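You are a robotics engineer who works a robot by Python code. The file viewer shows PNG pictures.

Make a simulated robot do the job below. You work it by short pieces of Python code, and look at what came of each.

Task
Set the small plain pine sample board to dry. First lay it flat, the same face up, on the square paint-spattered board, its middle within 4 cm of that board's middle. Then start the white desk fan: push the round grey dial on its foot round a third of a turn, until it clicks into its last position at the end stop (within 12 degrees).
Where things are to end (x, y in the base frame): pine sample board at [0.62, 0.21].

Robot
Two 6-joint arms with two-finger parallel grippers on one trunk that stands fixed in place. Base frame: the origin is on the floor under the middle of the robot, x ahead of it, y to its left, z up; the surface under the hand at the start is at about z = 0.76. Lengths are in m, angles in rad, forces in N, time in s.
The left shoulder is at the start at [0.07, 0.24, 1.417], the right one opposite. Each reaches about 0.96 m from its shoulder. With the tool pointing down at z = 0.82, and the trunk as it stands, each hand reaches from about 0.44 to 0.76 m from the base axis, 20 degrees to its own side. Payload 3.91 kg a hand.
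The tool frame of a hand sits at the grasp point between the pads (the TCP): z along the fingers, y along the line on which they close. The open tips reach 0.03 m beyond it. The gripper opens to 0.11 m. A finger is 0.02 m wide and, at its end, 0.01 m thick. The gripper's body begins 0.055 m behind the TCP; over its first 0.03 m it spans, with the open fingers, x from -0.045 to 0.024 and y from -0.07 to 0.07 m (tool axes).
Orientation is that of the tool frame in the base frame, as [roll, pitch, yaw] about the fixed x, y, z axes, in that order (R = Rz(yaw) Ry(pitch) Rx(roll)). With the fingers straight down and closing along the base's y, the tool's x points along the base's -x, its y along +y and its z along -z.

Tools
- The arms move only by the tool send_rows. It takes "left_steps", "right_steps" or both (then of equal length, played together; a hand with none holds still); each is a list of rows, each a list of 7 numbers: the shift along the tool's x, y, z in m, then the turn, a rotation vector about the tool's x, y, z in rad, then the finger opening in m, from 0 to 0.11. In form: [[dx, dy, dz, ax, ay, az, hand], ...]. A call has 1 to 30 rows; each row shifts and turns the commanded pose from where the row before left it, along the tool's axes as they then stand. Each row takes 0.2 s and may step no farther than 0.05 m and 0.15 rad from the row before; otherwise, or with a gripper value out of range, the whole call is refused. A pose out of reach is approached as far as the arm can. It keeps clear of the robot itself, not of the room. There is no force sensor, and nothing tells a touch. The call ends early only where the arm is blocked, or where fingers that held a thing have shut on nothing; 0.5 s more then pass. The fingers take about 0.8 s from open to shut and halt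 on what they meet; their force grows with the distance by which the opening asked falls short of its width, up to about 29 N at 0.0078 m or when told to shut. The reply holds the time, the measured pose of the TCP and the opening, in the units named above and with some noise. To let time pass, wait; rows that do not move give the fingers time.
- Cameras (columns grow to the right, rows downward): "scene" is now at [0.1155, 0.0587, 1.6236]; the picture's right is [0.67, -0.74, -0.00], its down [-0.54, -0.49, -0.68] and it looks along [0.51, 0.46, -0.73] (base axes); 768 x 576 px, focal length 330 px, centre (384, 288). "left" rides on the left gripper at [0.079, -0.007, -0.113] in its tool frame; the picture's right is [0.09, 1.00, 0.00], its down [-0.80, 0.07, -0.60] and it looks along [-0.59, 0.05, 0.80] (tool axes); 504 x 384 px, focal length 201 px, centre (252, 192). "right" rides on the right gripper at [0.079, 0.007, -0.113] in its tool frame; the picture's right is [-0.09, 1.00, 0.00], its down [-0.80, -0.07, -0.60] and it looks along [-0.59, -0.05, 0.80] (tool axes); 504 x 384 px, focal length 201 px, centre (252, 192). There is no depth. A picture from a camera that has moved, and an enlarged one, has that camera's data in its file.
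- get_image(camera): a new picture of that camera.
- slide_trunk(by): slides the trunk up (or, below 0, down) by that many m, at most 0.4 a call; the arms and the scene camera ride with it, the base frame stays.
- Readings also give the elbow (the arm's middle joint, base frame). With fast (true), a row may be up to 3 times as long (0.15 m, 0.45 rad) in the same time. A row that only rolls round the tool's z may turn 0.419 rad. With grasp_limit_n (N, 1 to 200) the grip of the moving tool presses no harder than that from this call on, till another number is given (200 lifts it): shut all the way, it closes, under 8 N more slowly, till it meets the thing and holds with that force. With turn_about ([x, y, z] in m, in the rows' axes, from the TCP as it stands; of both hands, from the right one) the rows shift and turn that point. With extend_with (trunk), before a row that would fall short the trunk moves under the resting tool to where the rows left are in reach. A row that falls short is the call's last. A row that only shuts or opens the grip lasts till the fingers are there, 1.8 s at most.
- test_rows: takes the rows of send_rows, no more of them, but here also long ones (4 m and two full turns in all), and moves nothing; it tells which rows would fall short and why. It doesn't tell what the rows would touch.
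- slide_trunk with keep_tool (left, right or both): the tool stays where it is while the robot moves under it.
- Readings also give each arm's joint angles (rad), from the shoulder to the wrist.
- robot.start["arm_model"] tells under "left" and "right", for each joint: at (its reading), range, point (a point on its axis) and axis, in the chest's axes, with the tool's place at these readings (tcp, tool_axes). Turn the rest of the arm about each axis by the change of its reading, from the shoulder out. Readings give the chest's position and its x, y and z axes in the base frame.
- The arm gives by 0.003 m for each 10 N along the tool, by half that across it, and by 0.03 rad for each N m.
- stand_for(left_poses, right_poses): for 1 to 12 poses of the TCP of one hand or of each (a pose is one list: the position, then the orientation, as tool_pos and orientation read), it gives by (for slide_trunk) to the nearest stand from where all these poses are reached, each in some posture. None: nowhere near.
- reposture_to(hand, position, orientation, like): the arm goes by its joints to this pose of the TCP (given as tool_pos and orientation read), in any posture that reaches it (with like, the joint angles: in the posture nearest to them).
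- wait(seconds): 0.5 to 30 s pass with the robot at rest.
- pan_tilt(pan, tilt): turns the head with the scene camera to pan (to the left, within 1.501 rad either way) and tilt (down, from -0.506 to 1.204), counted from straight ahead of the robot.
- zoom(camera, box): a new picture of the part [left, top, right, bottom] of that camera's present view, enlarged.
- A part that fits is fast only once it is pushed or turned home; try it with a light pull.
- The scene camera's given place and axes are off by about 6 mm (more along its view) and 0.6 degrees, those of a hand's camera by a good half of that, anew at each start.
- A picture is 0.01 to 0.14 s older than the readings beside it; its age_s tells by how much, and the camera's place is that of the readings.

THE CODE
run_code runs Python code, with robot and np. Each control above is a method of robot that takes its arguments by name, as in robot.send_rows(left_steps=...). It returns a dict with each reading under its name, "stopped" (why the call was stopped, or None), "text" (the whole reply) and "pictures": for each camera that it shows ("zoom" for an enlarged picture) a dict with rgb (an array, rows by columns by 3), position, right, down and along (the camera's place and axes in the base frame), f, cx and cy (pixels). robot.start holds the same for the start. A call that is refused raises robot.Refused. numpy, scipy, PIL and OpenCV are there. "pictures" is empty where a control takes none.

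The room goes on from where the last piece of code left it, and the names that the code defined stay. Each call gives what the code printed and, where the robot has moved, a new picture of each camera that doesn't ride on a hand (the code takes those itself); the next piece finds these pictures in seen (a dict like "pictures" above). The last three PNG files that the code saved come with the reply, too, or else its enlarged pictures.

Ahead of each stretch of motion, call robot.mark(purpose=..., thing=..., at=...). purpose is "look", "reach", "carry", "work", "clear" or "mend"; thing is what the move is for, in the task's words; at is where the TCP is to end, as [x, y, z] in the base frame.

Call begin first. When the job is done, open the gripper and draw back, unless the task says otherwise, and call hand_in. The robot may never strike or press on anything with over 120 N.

Request:
begin()

```text
The code runs in /workdir/runs/start0.
t: 0.0
left_tool_pos: [0.3949, 0.577, 1.0349]
left_orientation: [-3.139, -0.001, 3.141]
left_finger_gap: 0.11
left_joint angles: [-0.429, 1.454, 0.0, 1.831, 1.342, -1.185, 0.279]
left_elbow: [0.068, 0.6459, 1.3676]
right_tool_pos: [0.475, -0.2389, 0.9579]
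right_orientation: [-3.14, 0.002, 3.141]
right_finger_gap: 0.1101
right_joint angles: [0.119, 0.002, 0.0, 1.895, 0.003, -2.011, 0.002]
right_elbow: [0.1378, -0.2388, 1.0139]
trunk travel left (down, up): [-0.912, 0.028]
chest position: [0.0032, 0.0025, 1.417]
chest axes: [[1.0, 0.0, -0.0019], [0.0, 1.0, -0.0016], [0.0019, 0.0016, 1.0]]
head pan, tilt: [0.731, 0.813]
at 0 s; pictures: scene
```

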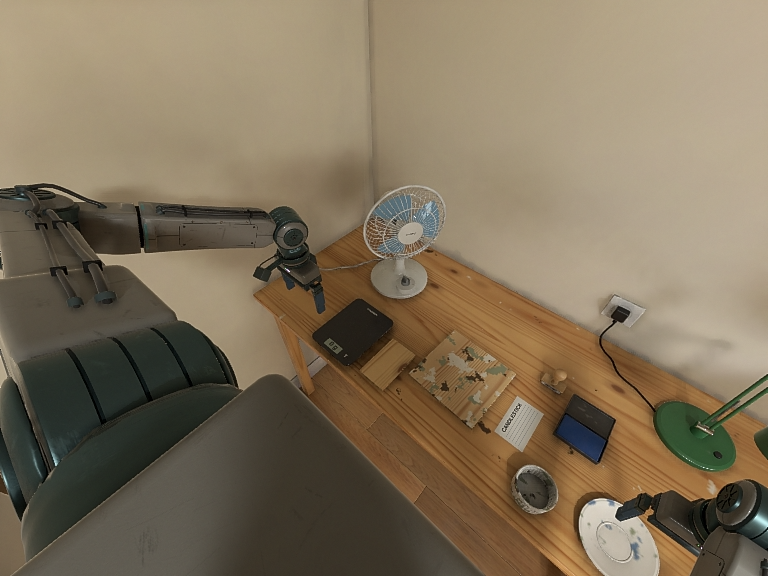

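```python
from PIL import Image
print(robot.start.keys())
sc=robot.start['pictures']['scene']
print({k:v for k,v in sc.items() if k!='rgb'})
print(robot.start['arm_model'])
def save(p,name):
    Image.fromarray(np.asarray(p['rgb']).astype(np.uint8)).save(name)
z1=robot.zoom(camera='scene',box=[320,300,448,396]); save(z1['pictures']['zoom'],'z1.png')
z2=robot.zoom(camera='scene',box=[336,222,464,318]); save(z2['pictures']['zoom'],'z2.png')
z3=robot.zoom(camera='scene',box=[380,315,540,435]); save(z3['pictures']['zoom'],'z3.png')
print(z1['text'])
print({k:v for k,v in z1['pictures']['zoom'].items() if k!='rgb'},z1['pictures']['zoom']['rgb'].shape)
```

```text
dict_keys(['stopped', 'text', 't', 'left_tool_pos', 'left_orientation', 'left_finger_gap', 'left_joint angles', 'left_elbow', 'right_tool_pos', 'right_orientation', 'right_finger_gap', 'right_joint angles', 'right_elbow', 'trunk travel left (down, up)', 'chest position', 'chest axes', 'head pan, tilt', 'pictures', 'arm_model'])
{'position': array([0.1155, 0.0587, 1.6236]), 'right': array([ 6.683e-01, -7.439e-01, -1.000e-04]), 'down': array([-0.5421, -0.487 , -0.6849]), 'along': array([ 0.5094,  0.4578, -0.7287]), 'f': 329.6, 'cx': 384.0, 'cy': 288.0, 'age_s': 0.037}
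{'left': {'at': [-0.42918, 1.45438, 0.0, 1.83068, 1.34286, -1.18578, 0.27855], 'range': [[-1.15192, 2.96706], [-0.40143, 2.56563], [0.0, 0.0], [0.03491, 2.51327], [-2.86234, 2.86234], [-2.00713, 2.00713], [-3.00197, 3.00197]], 'point': [[0.0673, 0.1635, 0.0011], [0.0673, 0.2377, 0.0012], [0.0614, 0.3599, -0.0116], [0.0658, 0.645, -0.0498], [0.1723, 0.6349, -0.097], [0.3906, 0.5726, -0.1884], [0.3908, 0.5727, -0.2434]], 'axis': [[0.0, -1.0, -0.0016], [0.9101, 0.0007, -0.4144], [0.0, 0.0, 0.0], [-0.4116, -0.1147, -0.9041], [-0.8919, 0.2546, 0.3737], [-0.2755, -0.9613, -0.0026], [-0.0026, -0.0019, 1.0]], 'slides': [False, False, False, False, False, False, False], 'tcp': [0.3911, 0.5729, -0.3784], 'tool_axes': [[-1.0, 0.0006, -0.0026], [0.0006, 1.0, 0.0019], [0.0026, 0.0019, -1.0]]}, 'right': {'at': [0.11868, 0.00209, 0.0, 1.89613, 0.00279, -2.01044, 0.00105], 'range': [[-1.15192, 2.96706], [-0.40143, 2.56563], [0.0, 0.0], [0.03491, 2.51327], [-2.86234, 2.86234], [-2.00713, 2.00713], [-3.00197, 3.00197]], 'point': [[0.0673, -0.1681, 0.0005], [0.0673, -0.2423, 0.0004], [0.0821, -0.2423, -0.1217], [0.1365, -0.2425, -0.4042], [0.2491, -0.2425, -0.3725], [0.4699, -0.2425, -0.267], [0.4703, -0.2424, -0.322]], 'axis': [[0.0, -1.0, -0.0016], [-0.9927, 0.0002, -0.1203], [0.0, 0.0, 0.0], [-0.0003, -1.0, 0.0005], [0.9022, 0.0, 0.4313], [0.001, -1.0, -0.002], [0.0063, 0.002, -1.0]], 'slides': [False, False, False, False, False, False, False], 'tcp': [0.4711, -0.2421, -0.457], 'tool_axes': [[-1.0, 0.0, -0.0063], [0.0, 1.0, 0.002], [0.0063, 0.002, -1.0]]}}
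6.00 times; it has an f, cx and cy of its own
{'position': array([0.1155, 0.0587, 1.6236]), 'right': array([ 6.683e-01, -7.439e-01, -1.000e-04]), 'down': array([-0.5421, -0.487 , -0.6849]), 'along': array([ 0.5094,  0.4578, -0.7287]), 'f': 1977.8, 'cx': 384.0, 'cy': -72.0, 'age_s': 0.037} (576, 768, 3)
at 0 s; pictures: z1.png, z2.png, z3.png
```

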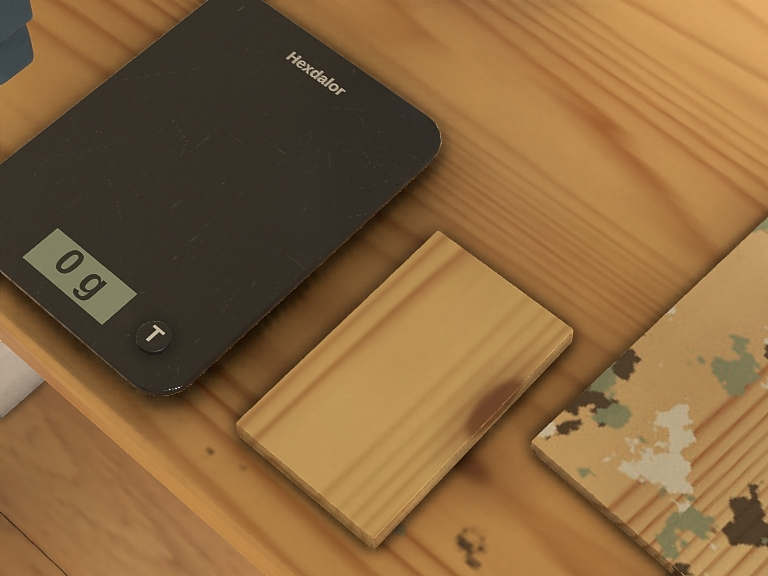

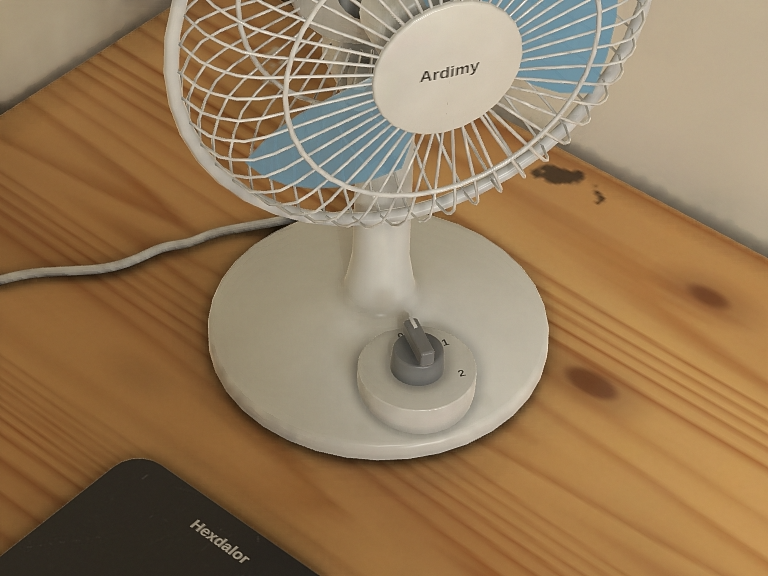

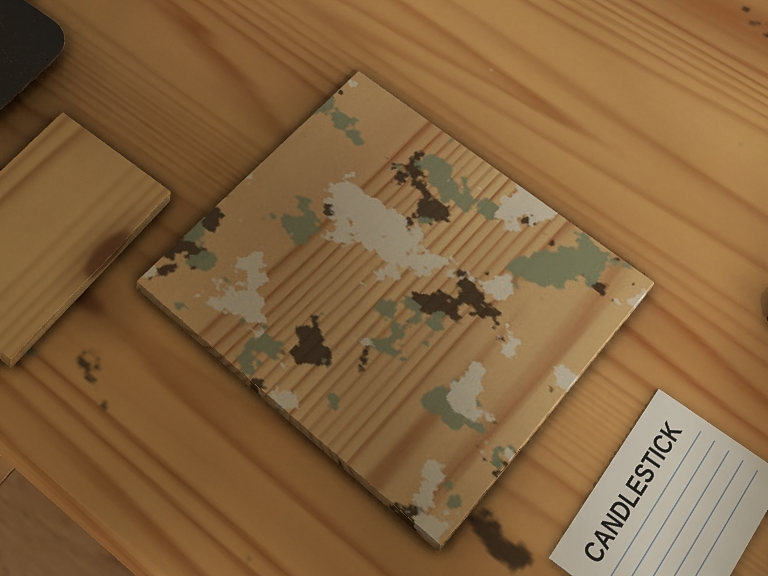

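```python
def ray(p,u,v):
    d=np.array(p['along'])+(u-p['cx'])/p['f']*np.array(p['right'])+(v-p['cy'])/p['f']*np.array(p['down'])
    return np.array(p['position']),d/np.linalg.norm(d)
def hit(p,u,v,z):
    o,d=ray(p,u,v); return o+d*(z-o[2])/d[2]
def proj(p,X):
    r=np.array(X)-np.array(p['position']); a=r@np.array(p['along'])
    return np.array([p['cx']+p['f']*(r@np.array(p['right']))/a,p['cy']+p['f']*(r@np.array(p['down']))/a])
np.set_printoptions(precision=4,suppress=True)
Z1=z1['pictures']['zoom'];Z2=z2['pictures']['zoom'];Z3=z3['pictures']['zoom']
for z in (0.76,0.775):
    P=np.array([hit(Z1,u,v,z) for u,v in [(438,231),(573,329),(373,539),(237,424)]])
    print(z,P,P.mean(0),[np.linalg.norm(P[i]-P[i-1]) for i in range(4)])
    P=np.array([hit(Z3,u,v,z) for u,v in [(358,71),(654,283),(441,543),(137,281)]])
    print(z,P,P.mean(0),[np.linalg.norm(P[i]-P[i-1]) for i in range(4)])
for z in (0.78,0.8,0.82,0.84): print(hit(Z2,418,350,z))
l=robot.get_image(camera='left');L0=l['pictures']['left'];save(L0,'l.png')
r=robot.get_image(camera='right');R0=r['pictures']['right'];save(R0,'r.png')
print({k:v for k,v in L0.items() if k!='rgb'})
z4=robot.zoom(camera='scene',box=[390,268,422,292]); save(z4['pictures']['zoom'],'z4.png')
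```

```text
0.76 [[0.5761 0.4346 0.76  ]
 [0.5767 0.3454 0.76  ]
 [0.4261 0.3448 0.76  ]
 [0.426  0.4337 0.76  ]] [0.5012 0.3896 0.76  ] [np.float64(0.15005672630529313), np.float64(0.08927507081815586), np.float64(0.15060146672150013), np.float64(0.08887198051686657)]
0.76 [[0.7337 0.3094 0.76  ]
 [0.721  0.0895 0.76  ]
 [0.5026 0.1031 0.76  ]
 [0.5142 0.3217 0.76  ]] [0.6179 0.2059 0.76  ] [np.float64(0.21981182171600847), np.float64(0.22029437223854925), np.float64(0.21885019872653272), np.float64(0.2188739047261532)]
0.775 [[0.5681 0.4281 0.775 ]
 [0.5687 0.3404 0.775 ]
 [0.4207 0.3398 0.775 ]
 [0.4206 0.4271 0.775 ]] [0.4945 0.3839 0.775 ] [np.float64(0.14745036815964774), np.float64(0.08772443850890128), np.float64(0.1479856468965551), np.float64(0.08732834954448006)]
0.775 [[0.7229 0.3051 0.775 ]
 [0.7105 0.0889 0.775 ]
 [0.4958 0.1023 0.775 ]
 [0.5073 0.3171 0.775 ]] [0.6091 0.2034 0.775 ] [np.float64(0.21599387668851877), np.float64(0.2164680457174999), np.float64(0.21504895627528453), np.float64(0.2150722505217852)]
[0.7853 0.5561 0.78  ]
[0.7694 0.5443 0.8   ]
[0.7535 0.5325 0.82  ]
[0.7377 0.5207 0.84  ]
{'position': array([0.3153, 0.5675, 1.1465]), 'right': array([-0.0872,  0.9962, -0.0033]), 'down': array([0.8017, 0.0721, 0.5933]), 'along': array([ 0.5913,  0.0491, -0.8049]), 'f': 201.4, 'cx': 252.0, 'cy': 192.0, 'age_s': 0.027}
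at 0 s; pictures: l.png, r.png, z4.png
```

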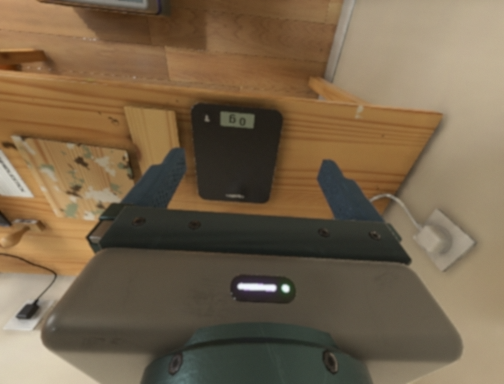

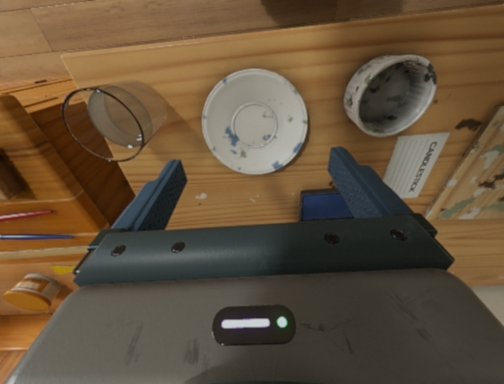

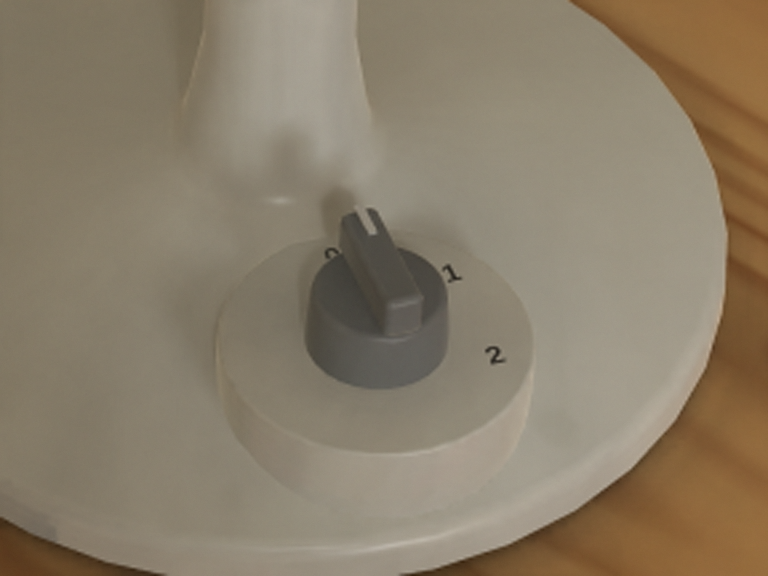

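```python
a=robot.zoom(camera='left',box=[105,90,225,180]);ZL1=a['pictures']['zoom'];save(ZL1,'a.png')
a=robot.zoom(camera='left',box=[0,115,160,235]);ZL2=a['pictures']['zoom'];save(ZL2,'b.png')
a=robot.zoom(camera='right',box=[344,100,504,240]);ZR1=a['pictures']['zoom'];save(ZR1,'c.png')
print(ZL1['rgb'].shape,ZL2['rgb'].shape,ZR1['rgb'].shape)
```

```text
(384, 504, 3) (384, 504, 3) (384, 504, 3)
at 0 s; pictures: a.png, b.png, c.png
```

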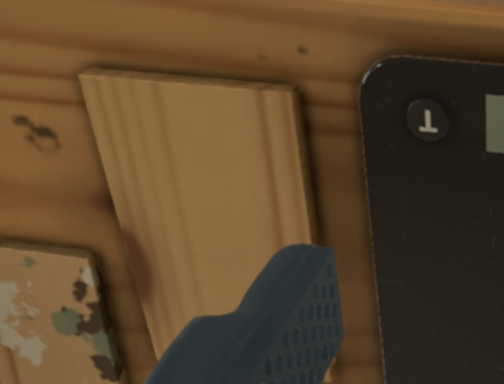

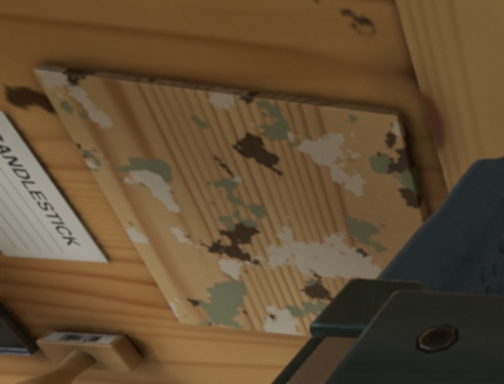

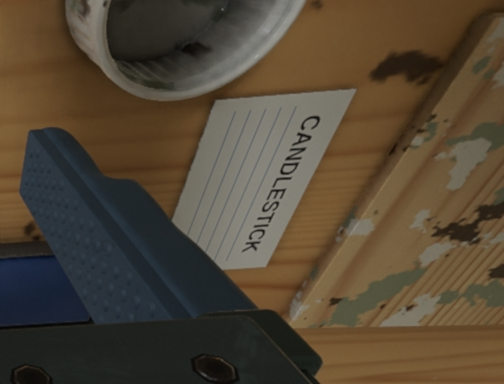

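```python
def tri(*obs):
    A=np.zeros((3,3));b=np.zeros(3);rs=[]
    for p,u,v in obs:
        o,d=ray(p,u,v);M=np.eye(3)-np.outer(d,d);A+=M;b+=M@o;rs.append((o,M))
    X=np.linalg.solve(A,b)
    return X,[round(float(np.linalg.norm(M@(X-o))),4) for o,M in rs]
print('pine near-right top',tri((Z1,373,539),(ZL1,80,74)))
print('pine near-left top',tri((Z1,237,424),(ZL1,293,91)))
print('pine near-right bot',tri((Z1,374,550),(ZL1,89,67)))
print('pine near-left bot',tri((Z1,238,435),(ZL1,296,85)))
print('spot',tri((Z1,210,452),(ZL1,302,49)))
print('spot',tri((Z1,243,467),(ZL1,262,57)))
print('T',tri((Z1,154,335),(ZL1,428,121)))
print('board near-left',tri((Z3,137,281),(ZL2,396,114)))
print('board near-right',tri((Z3,441,543),(ZL2,34,69)))
print('board far-right',tri((Z3,654,283),(ZL2,180,322)))
print('card',tri((Z3,659,389),(ZR1,269,267),(ZL2,107,261)))
print('card',tri((Z3,659,389),(ZL2,107,261)))
print('card',tri((ZR1,269,267),(ZL2,107,261)))
print('card',tri((Z3,549,558),(ZR1,356,89)))
for u,v in [(440,135),(185,390),(300,280)]: print('scale',hit(Z1,u,v,0.775))
```

```text
pine near-right top (array([0.4264, 0.344 , 0.7626]), [0.0011, 0.0011])
pine near-left top (array([0.4266, 0.4335, 0.7603]), [0.0006, 0.0006])
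pine near-right bot (array([0.426 , 0.3431, 0.753 ]), [0.001, 0.001])
pine near-left bot (array([0.4259, 0.4325, 0.7523]), [0.0009, 0.0009])
spot (array([0.4108, 0.4367, 0.7509]), [0.0009, 0.0009])
spot (array([0.4156, 0.419 , 0.7515]), [0.0009, 0.0009])
T (array([0.4304, 0.4941, 0.7712]), [0.0011, 0.0011])
board near-left (array([0.5145, 0.3216, 0.7607]), [0.0006, 0.0006])
board near-right (array([0.5031, 0.1031, 0.7607]), [0.0008, 0.0008])
board far-right (array([0.7216, 0.0897, 0.7609]), [0.001, 0.001])
card (array([0.6599, 0.0621, 0.7644]), [0.0059, 0.005, 0.004])
card (array([0.6652, 0.0564, 0.7547]), [0.0009, 0.0009])
card (array([0.6606, 0.067 , 0.7647]), [0.0024, 0.0024])
card (array([0.529 , 0.0563, 0.7738]), [0.0013, 0.0013])
scale [0.6155 0.4677 0.775 ]
scale [0.4168 0.4587 0.775 ]
scale [0.4991 0.4605 0.775 ]
at 0 s; pictures: none, as the robot has not moved
```

```python
for P in (R0,ZR1,ZL1,ZL2): print({k:v for k,v in P.items() if k!='rgb'})
print(hit(R0,450,132,0.753),hit(ZR1,356,89,0.753),hit(Z3,549,558,0.753))
def up(p,name,s=3,box=None):
    im=Image.fromarray(np.asarray(p['rgb']).astype(np.uint8))
    if box: im=im.crop(box)
    im.resize((int(im.width*s),int(im.height*s)),Image.BICUBIC).save(name)
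up(L0,'a.png',2.5);up(R0,'b.png',2.5);up(sc,'c.png',2)
```

```text
{'position': array([ 0.3952, -0.2312,  1.0716]), 'right': array([ 0.0866,  0.9962, -0.0009]), 'down': array([ 0.7987, -0.0689,  0.5978]), 'along': array([ 0.5955, -0.0525, -0.8016]), 'f': 201.4, 'cx': 252.0, 'cy': 192.0, 'age_s': 0.047}
{'position': array([ 0.3952, -0.2312,  1.0716]), 'right': array([ 0.0866,  0.9962, -0.0009]), 'down': array([ 0.7987, -0.0689,  0.5978]), 'along': array([ 0.5955, -0.0525, -0.8016]), 'f': 552.5, 'cx': -187.2, 'cy': 252.3, 'age_s': 0.047}
{'position': array([0.3153, 0.5675, 1.1465]), 'right': array([-0.0872,  0.9962, -0.0033]), 'down': array([0.8017, 0.0721, 0.5933]), 'along': array([ 0.5913,  0.0491, -0.8049]), 'f': 846.0, 'cx': 617.4, 'cy': 431.4, 'age_s': 0.027}
{'position': array([0.3153, 0.5675, 1.1465]), 'right': array([-0.0872,  0.9962, -0.0033]), 'down': array([0.8017, 0.0721, 0.5933]), 'along': array([ 0.5913,  0.0491, -0.8049]), 'f': 634.5, 'cx': 793.8, 'cy': 245.6, 'age_s': 0.027}
[0.539  0.0766 0.753 ] [0.5399 0.077  0.753 ] [0.5376 0.0562 0.753 ]
at 0 s; pictures: a.png, b.png, c.png
```

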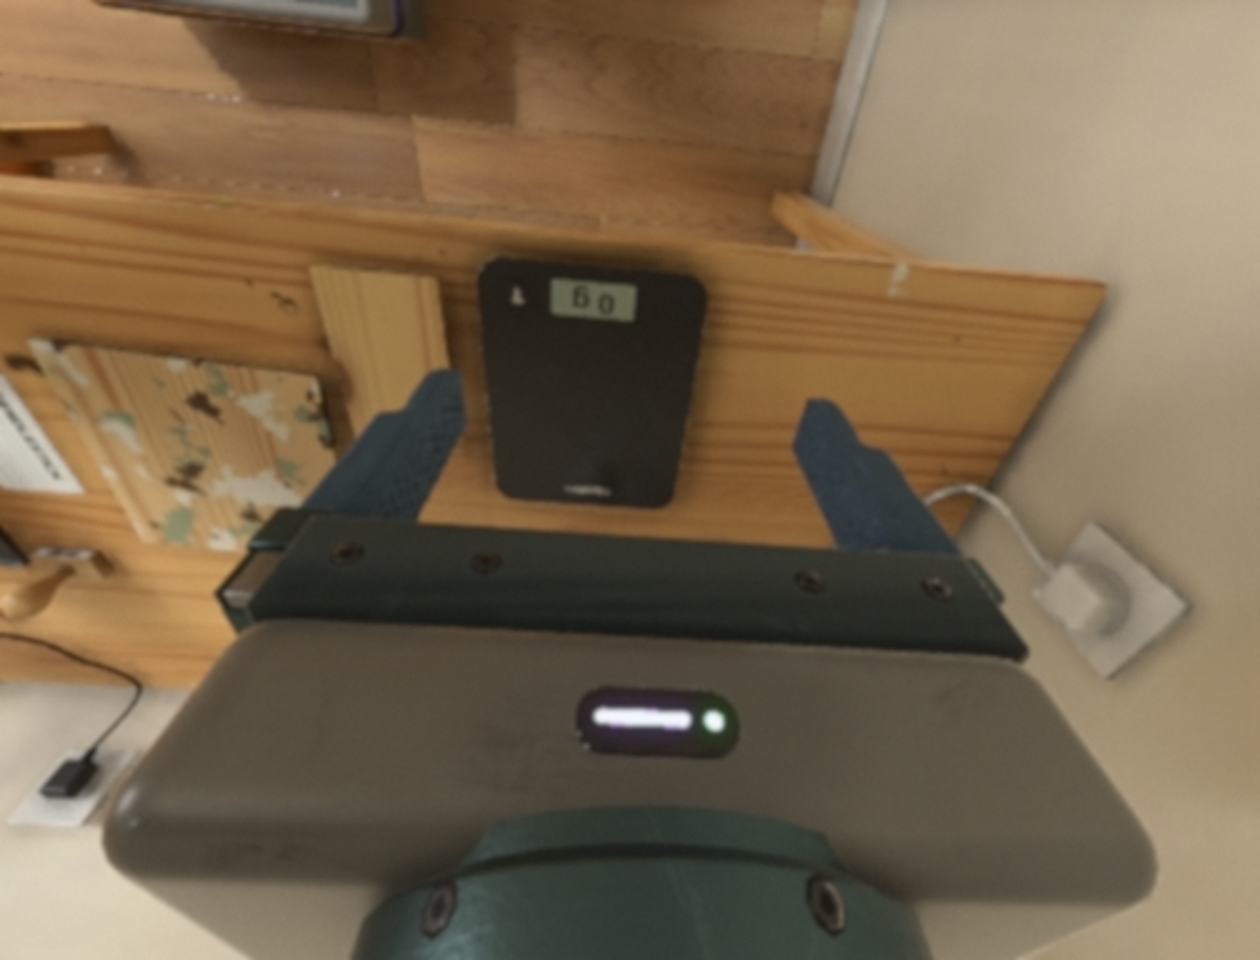

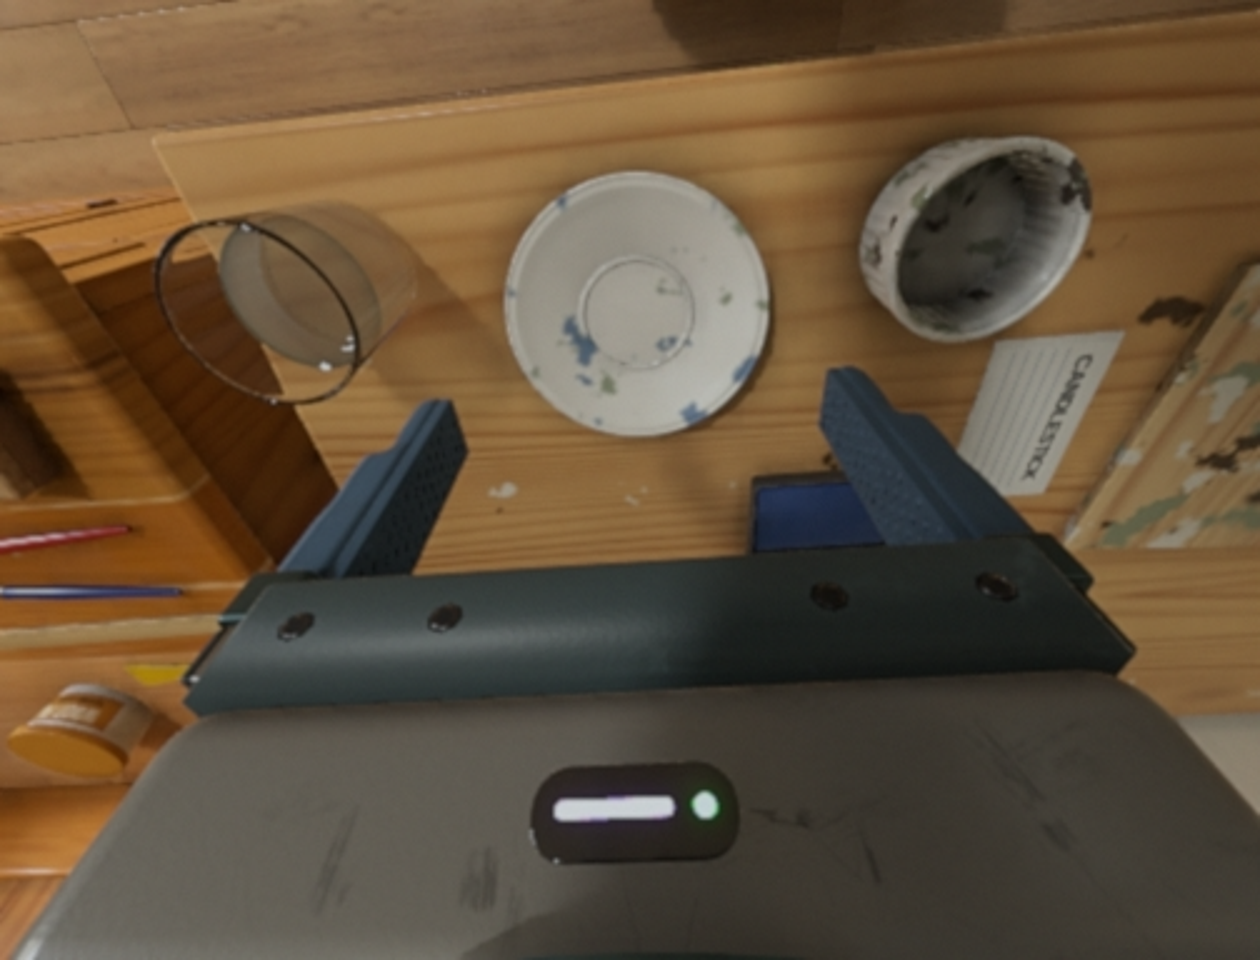

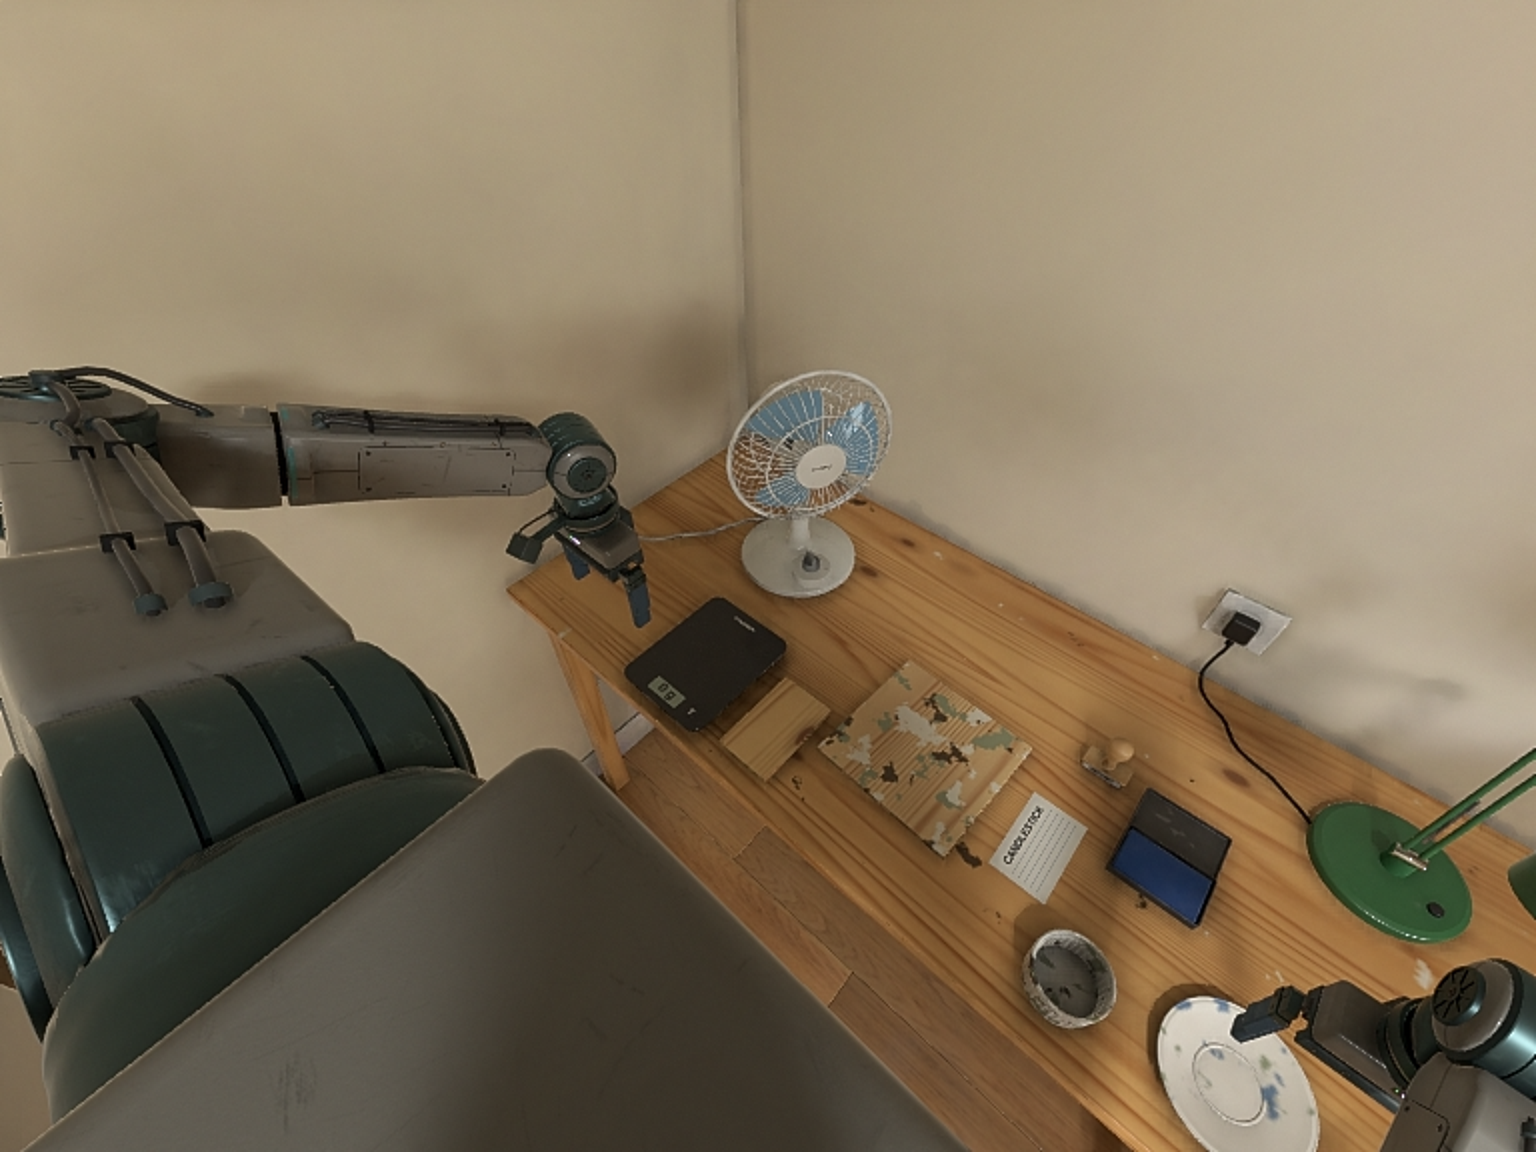

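```python
Z4=z4['pictures']['zoom'];print({k:v for k,v in Z4.items() if k!='rgb'})
a=robot.zoom(camera='scene',box=[340,176,468,272]);Z5=a['pictures']['zoom'];up(Z5,'a.png',2)
up(Z2,'b.png',2)
up(Z4,'c.png',4,box=(260,170,560,420))
```

```text
{'position': array([0.1155, 0.0587, 1.6236]), 'right': array([ 0.6683, -0.7439, -0.0001]), 'down': array([-0.5421, -0.487 , -0.6849]), 'along': array([ 0.5094,  0.4578, -0.7287]), 'f': 5274.1, 'cx': 32.0, 'cy': 416.0, 'age_s': 0.037}
at 0 s; pictures: a.png, b.png, c.png
```

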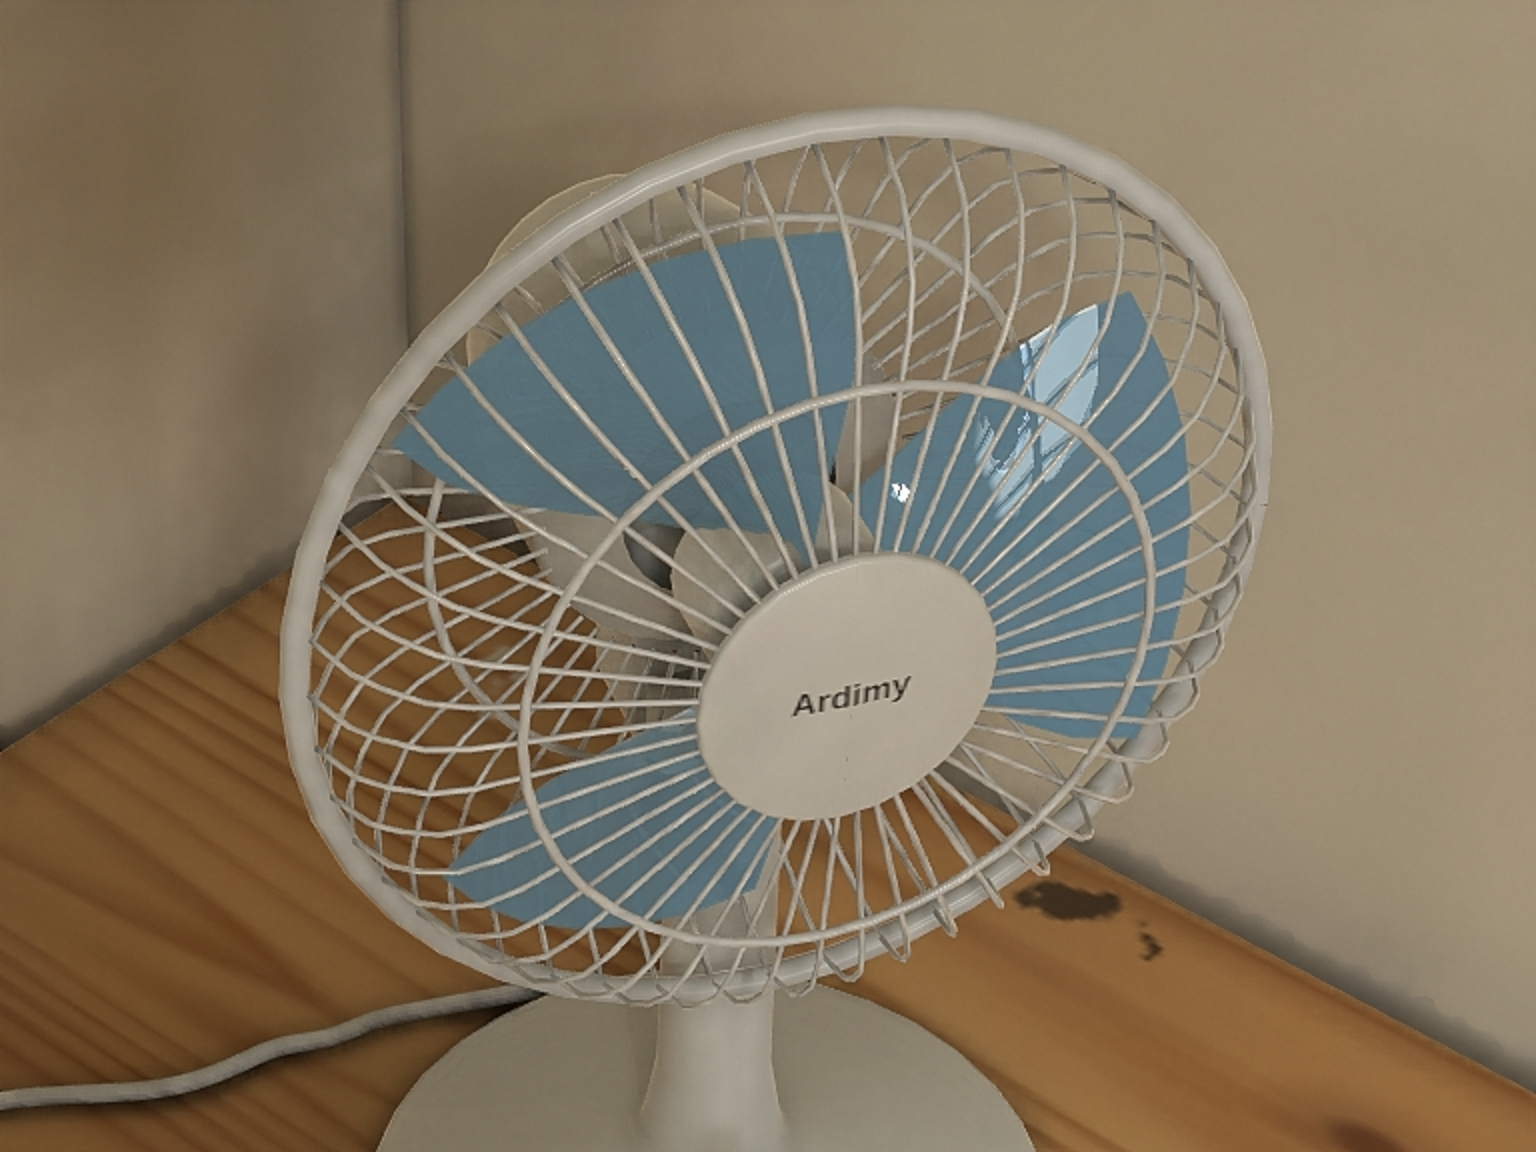

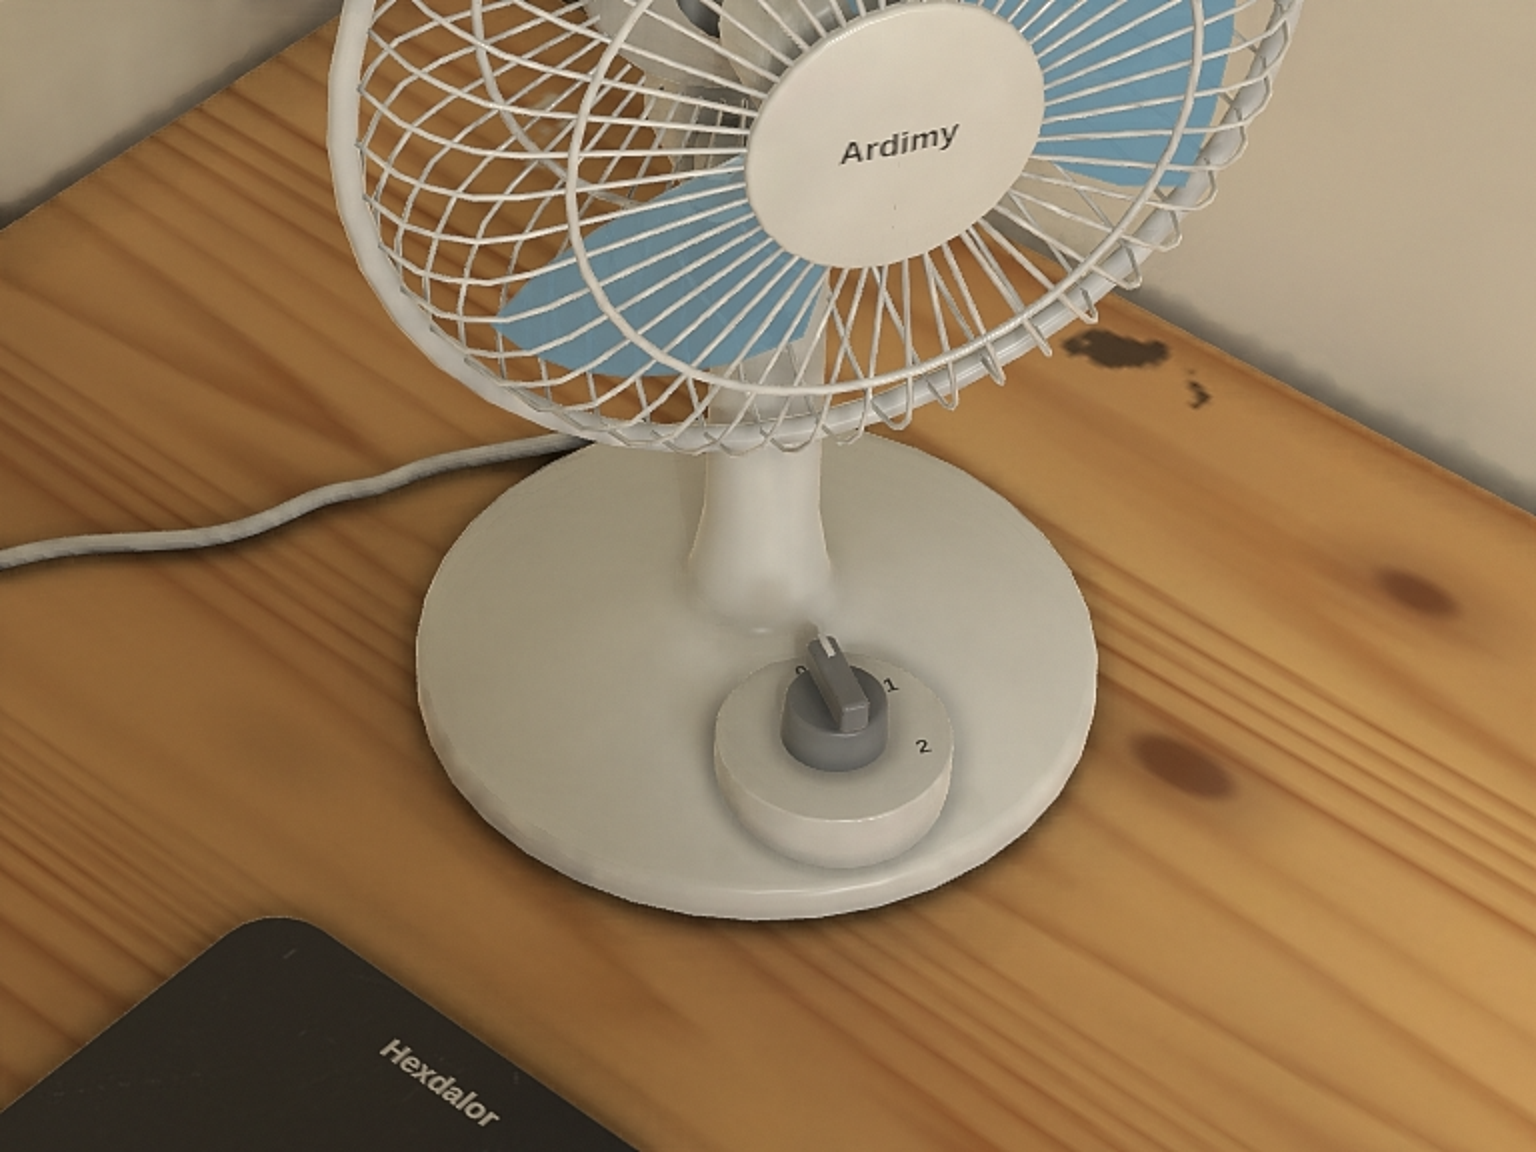

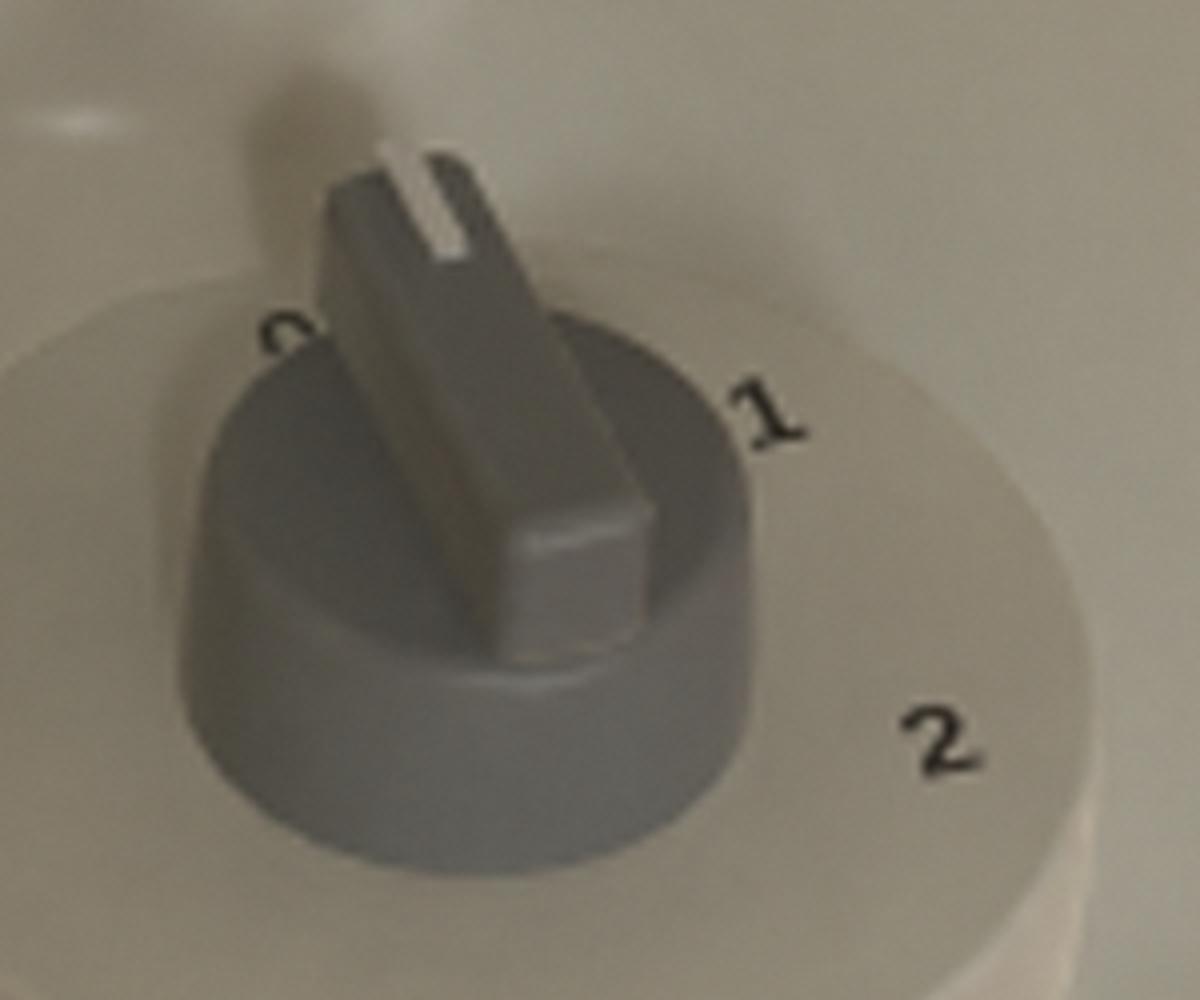

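```python
from scipy.optimize import least_squares
from scipy.spatial.transform import Rotation as Rot
def circ(p,pts,z):
    P=np.array([hit(p,u,v,z)[:2] for u,v in pts])
    s=least_squares(lambda c:np.linalg.norm(P-c[:2],axis=1)-c[2],[*P.mean(0),0.05]);return s.x,np.abs(s.fun).max()
base_pts=np.array([(417,680),(440,760),(500,830),(600,888),(760,920),(900,897),(1020,825),(1080,745),(1097,665)])/2
print('base',circ(Z2,base_pts,0.760))
pod_pts=np.array([(716,735),(735,785),(780,812),(840,821),(900,806),(940,772),(953,735),(930,688),(880,658),(760,668),(730,695)])/2
for z in (0.78,0.79,0.80): print('pod',z,circ(Z2,pod_pts,z))
f4=lambda u,v:(260+u/4,170+v/4)
for z in (0.82,):
    A=hit(Z4,*f4(395,150),z);B=hit(Z4,*f4(585,520),z);print('bar',A,B,np.degrees(np.arctan2(*(A-B)[1::-1])),np.linalg.norm(A-B))
c,_=circ(Z2,pod_pts,0.79)
for n,uv in (('0',(292,345)),('1',(765,415)),('2',(940,740))):
    A=hit(Z4,*f4(*uv),0.79)[:2]-c[:2];print(n,np.degrees(np.arctan2(A[1],A[0])),np.linalg.norm(A))
ring=np.array([(893,121),(1060,147),(1180,220),(1245,340),(1255,450),(1225,620),(1110,780),(960,900),(800,970),(620,988),(480,950),(370,870),(305,750),(297,640),(330,500),(430,350),(560,235),(720,152)])/2
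inner=np.array([(920,386),(1040,410),(1120,480),(1150,580),(1125,710),(1050,820),(930,900),(760,942),(620,912),(540,830),(523,740),(555,610),(650,495),(780,415)])/2
hub=np.array([(890,552),(960,575),(997,650),(965,735),(900,793),(810,821),(730,790),(698,715),(725,640),(800,577)])/2
def cfit(pts,dist,x0=None):
    def r(x):
        u,v,R,az,el=x
        o,d=ray(Z5,u,v);C=o+d*dist;n=np.array([np.cos(az)*np.cos(el),np.sin(az)*np.cos(el),np.sin(el)])
        out=[]
        for a,b in pts:
            o,d=ray(Z5,a,b);P=o+d*((C-o)@n)/(d@n);out.append(np.linalg.norm(P-C)-R)
        return out
    s=least_squares(r,[*pts.mean(0),0.1,np.radians(-125),0.1],x_scale=[100,100,.1,1,1]);o,d=ray(Z5,*s.x[:2])
    return o+d*dist,s.x[2],np.degrees(s.x[3:]),np.abs(s.fun).max()
for dist in (0.95,1.0,1.05):
    print(dist,cfit(ring,dist));print('  ',cfit(inner,dist-0.04));print('  ',cfit(hub,dist-0.04))
for z in (0.78,0.79):print('stem',hit(Z2,380,290,z))
```

```text
base (array([0.7965, 0.5969, 0.1046]), np.float64(0.0017081827706802583))
pod 0.78 (array([0.7737, 0.5476, 0.0351]), np.float64(0.001073347919746108))
pod 0.79 (array([0.7659, 0.5418, 0.0347]), np.float64(0.0010606244985133656))
pod 0.8 (array([0.7581, 0.536 , 0.0343]), np.float64(0.0010479010773213962))
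bar [0.7709 0.5523 0.82  ] [0.7559 0.5268 0.82  ] 59.571111754205084 0.029540048318561007
0 59.66141080954406 0.027008037296782146
1 0.45612310347521007 0.02699132731558663
2 -58.6252639820259 0.026557444329823692
0.95 (array([0.7271, 0.5254, 1.0663]), np.float64(0.12006081155678634), array([-120.4985,    0.105 ]), np.float64(0.0016374312836481414))
   (array([0.7   , 0.4885, 1.0743]), np.float64(0.0754394351312292), array([-121.6145,    0.6858]), np.float64(0.001086547335016591))
   (array([0.7001, 0.4866, 1.0729]), np.float64(0.035827721432786154), array([-120.7713,    1.5821]), np.float64(0.000538871399170103))
1.0 (array([0.7593, 0.55  , 1.0369]), np.float64(0.12637980159349715), array([-120.4985,    0.105 ]), np.float64(0.001723611821150134))
   (array([0.7321, 0.5121, 1.0441]), np.float64(0.07958445900677154), array([-121.6145,    0.6858]), np.float64(0.0011462477268967958))
   (array([0.7322, 0.5101, 1.0427]), np.float64(0.037796277501677605), array([-120.7713,    1.5821]), np.float64(0.0005684796971826209))
1.05 (array([0.7915, 0.5746, 1.0076]), np.float64(0.13269879162918632), array([-120.4985,    0.105 ]), np.float64(0.0018097923869027643))
   (array([0.7642, 0.5358, 1.0139]), np.float64(0.08372948289599796), array([-121.6145,    0.6858]), np.float64(0.0012059481149890167))
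   (array([0.7643, 0.5336, 1.0124]), np.float64(0.03976483367155517), array([-120.7713,    1.5821]), np.float64(0.0005980880508405298))
stem [0.8098 0.6064 0.78  ]
stem [0.8016 0.5999 0.79  ]
at 0 s; pictures: none, as the robot has not moved
```

```python
a=robot.zoom(camera='left',box=[120,140,204,204]);FL=a['pictures']['zoom']
a=robot.zoom(camera='left',box=[300,150,384,214]);FR=a['pictures']['zoom']
im=np.hstack([FL['rgb'],FR['rgb']]).astype(float);im=255*(im/255)**0.7
Image.fromarray(im.astype(np.uint8)).resize((2016,768),Image.BICUBIC).save('a.png')
a=robot.zoom(camera='scene',box=[235,225,363,321]);SG=a['pictures']['zoom']
def upg(p,name,s=2,box=None,g=0.7):
    im=Image.fromarray((255*(np.asarray(p['rgb'])/255.)**g).astype(np.uint8))
    if box: im=im.crop(box)
    im.resize((int(im.width*s),int(im.height*s)),Image.BICUBIC).save(name)
upg(SG,'b.png')
a=robot.zoom(camera='scene',box=[600,470,728,566]);SG2=a['pictures']['zoom'];upg(SG2,'c.png')
```

```text
at 0 s; pictures: b.png, c.png
```

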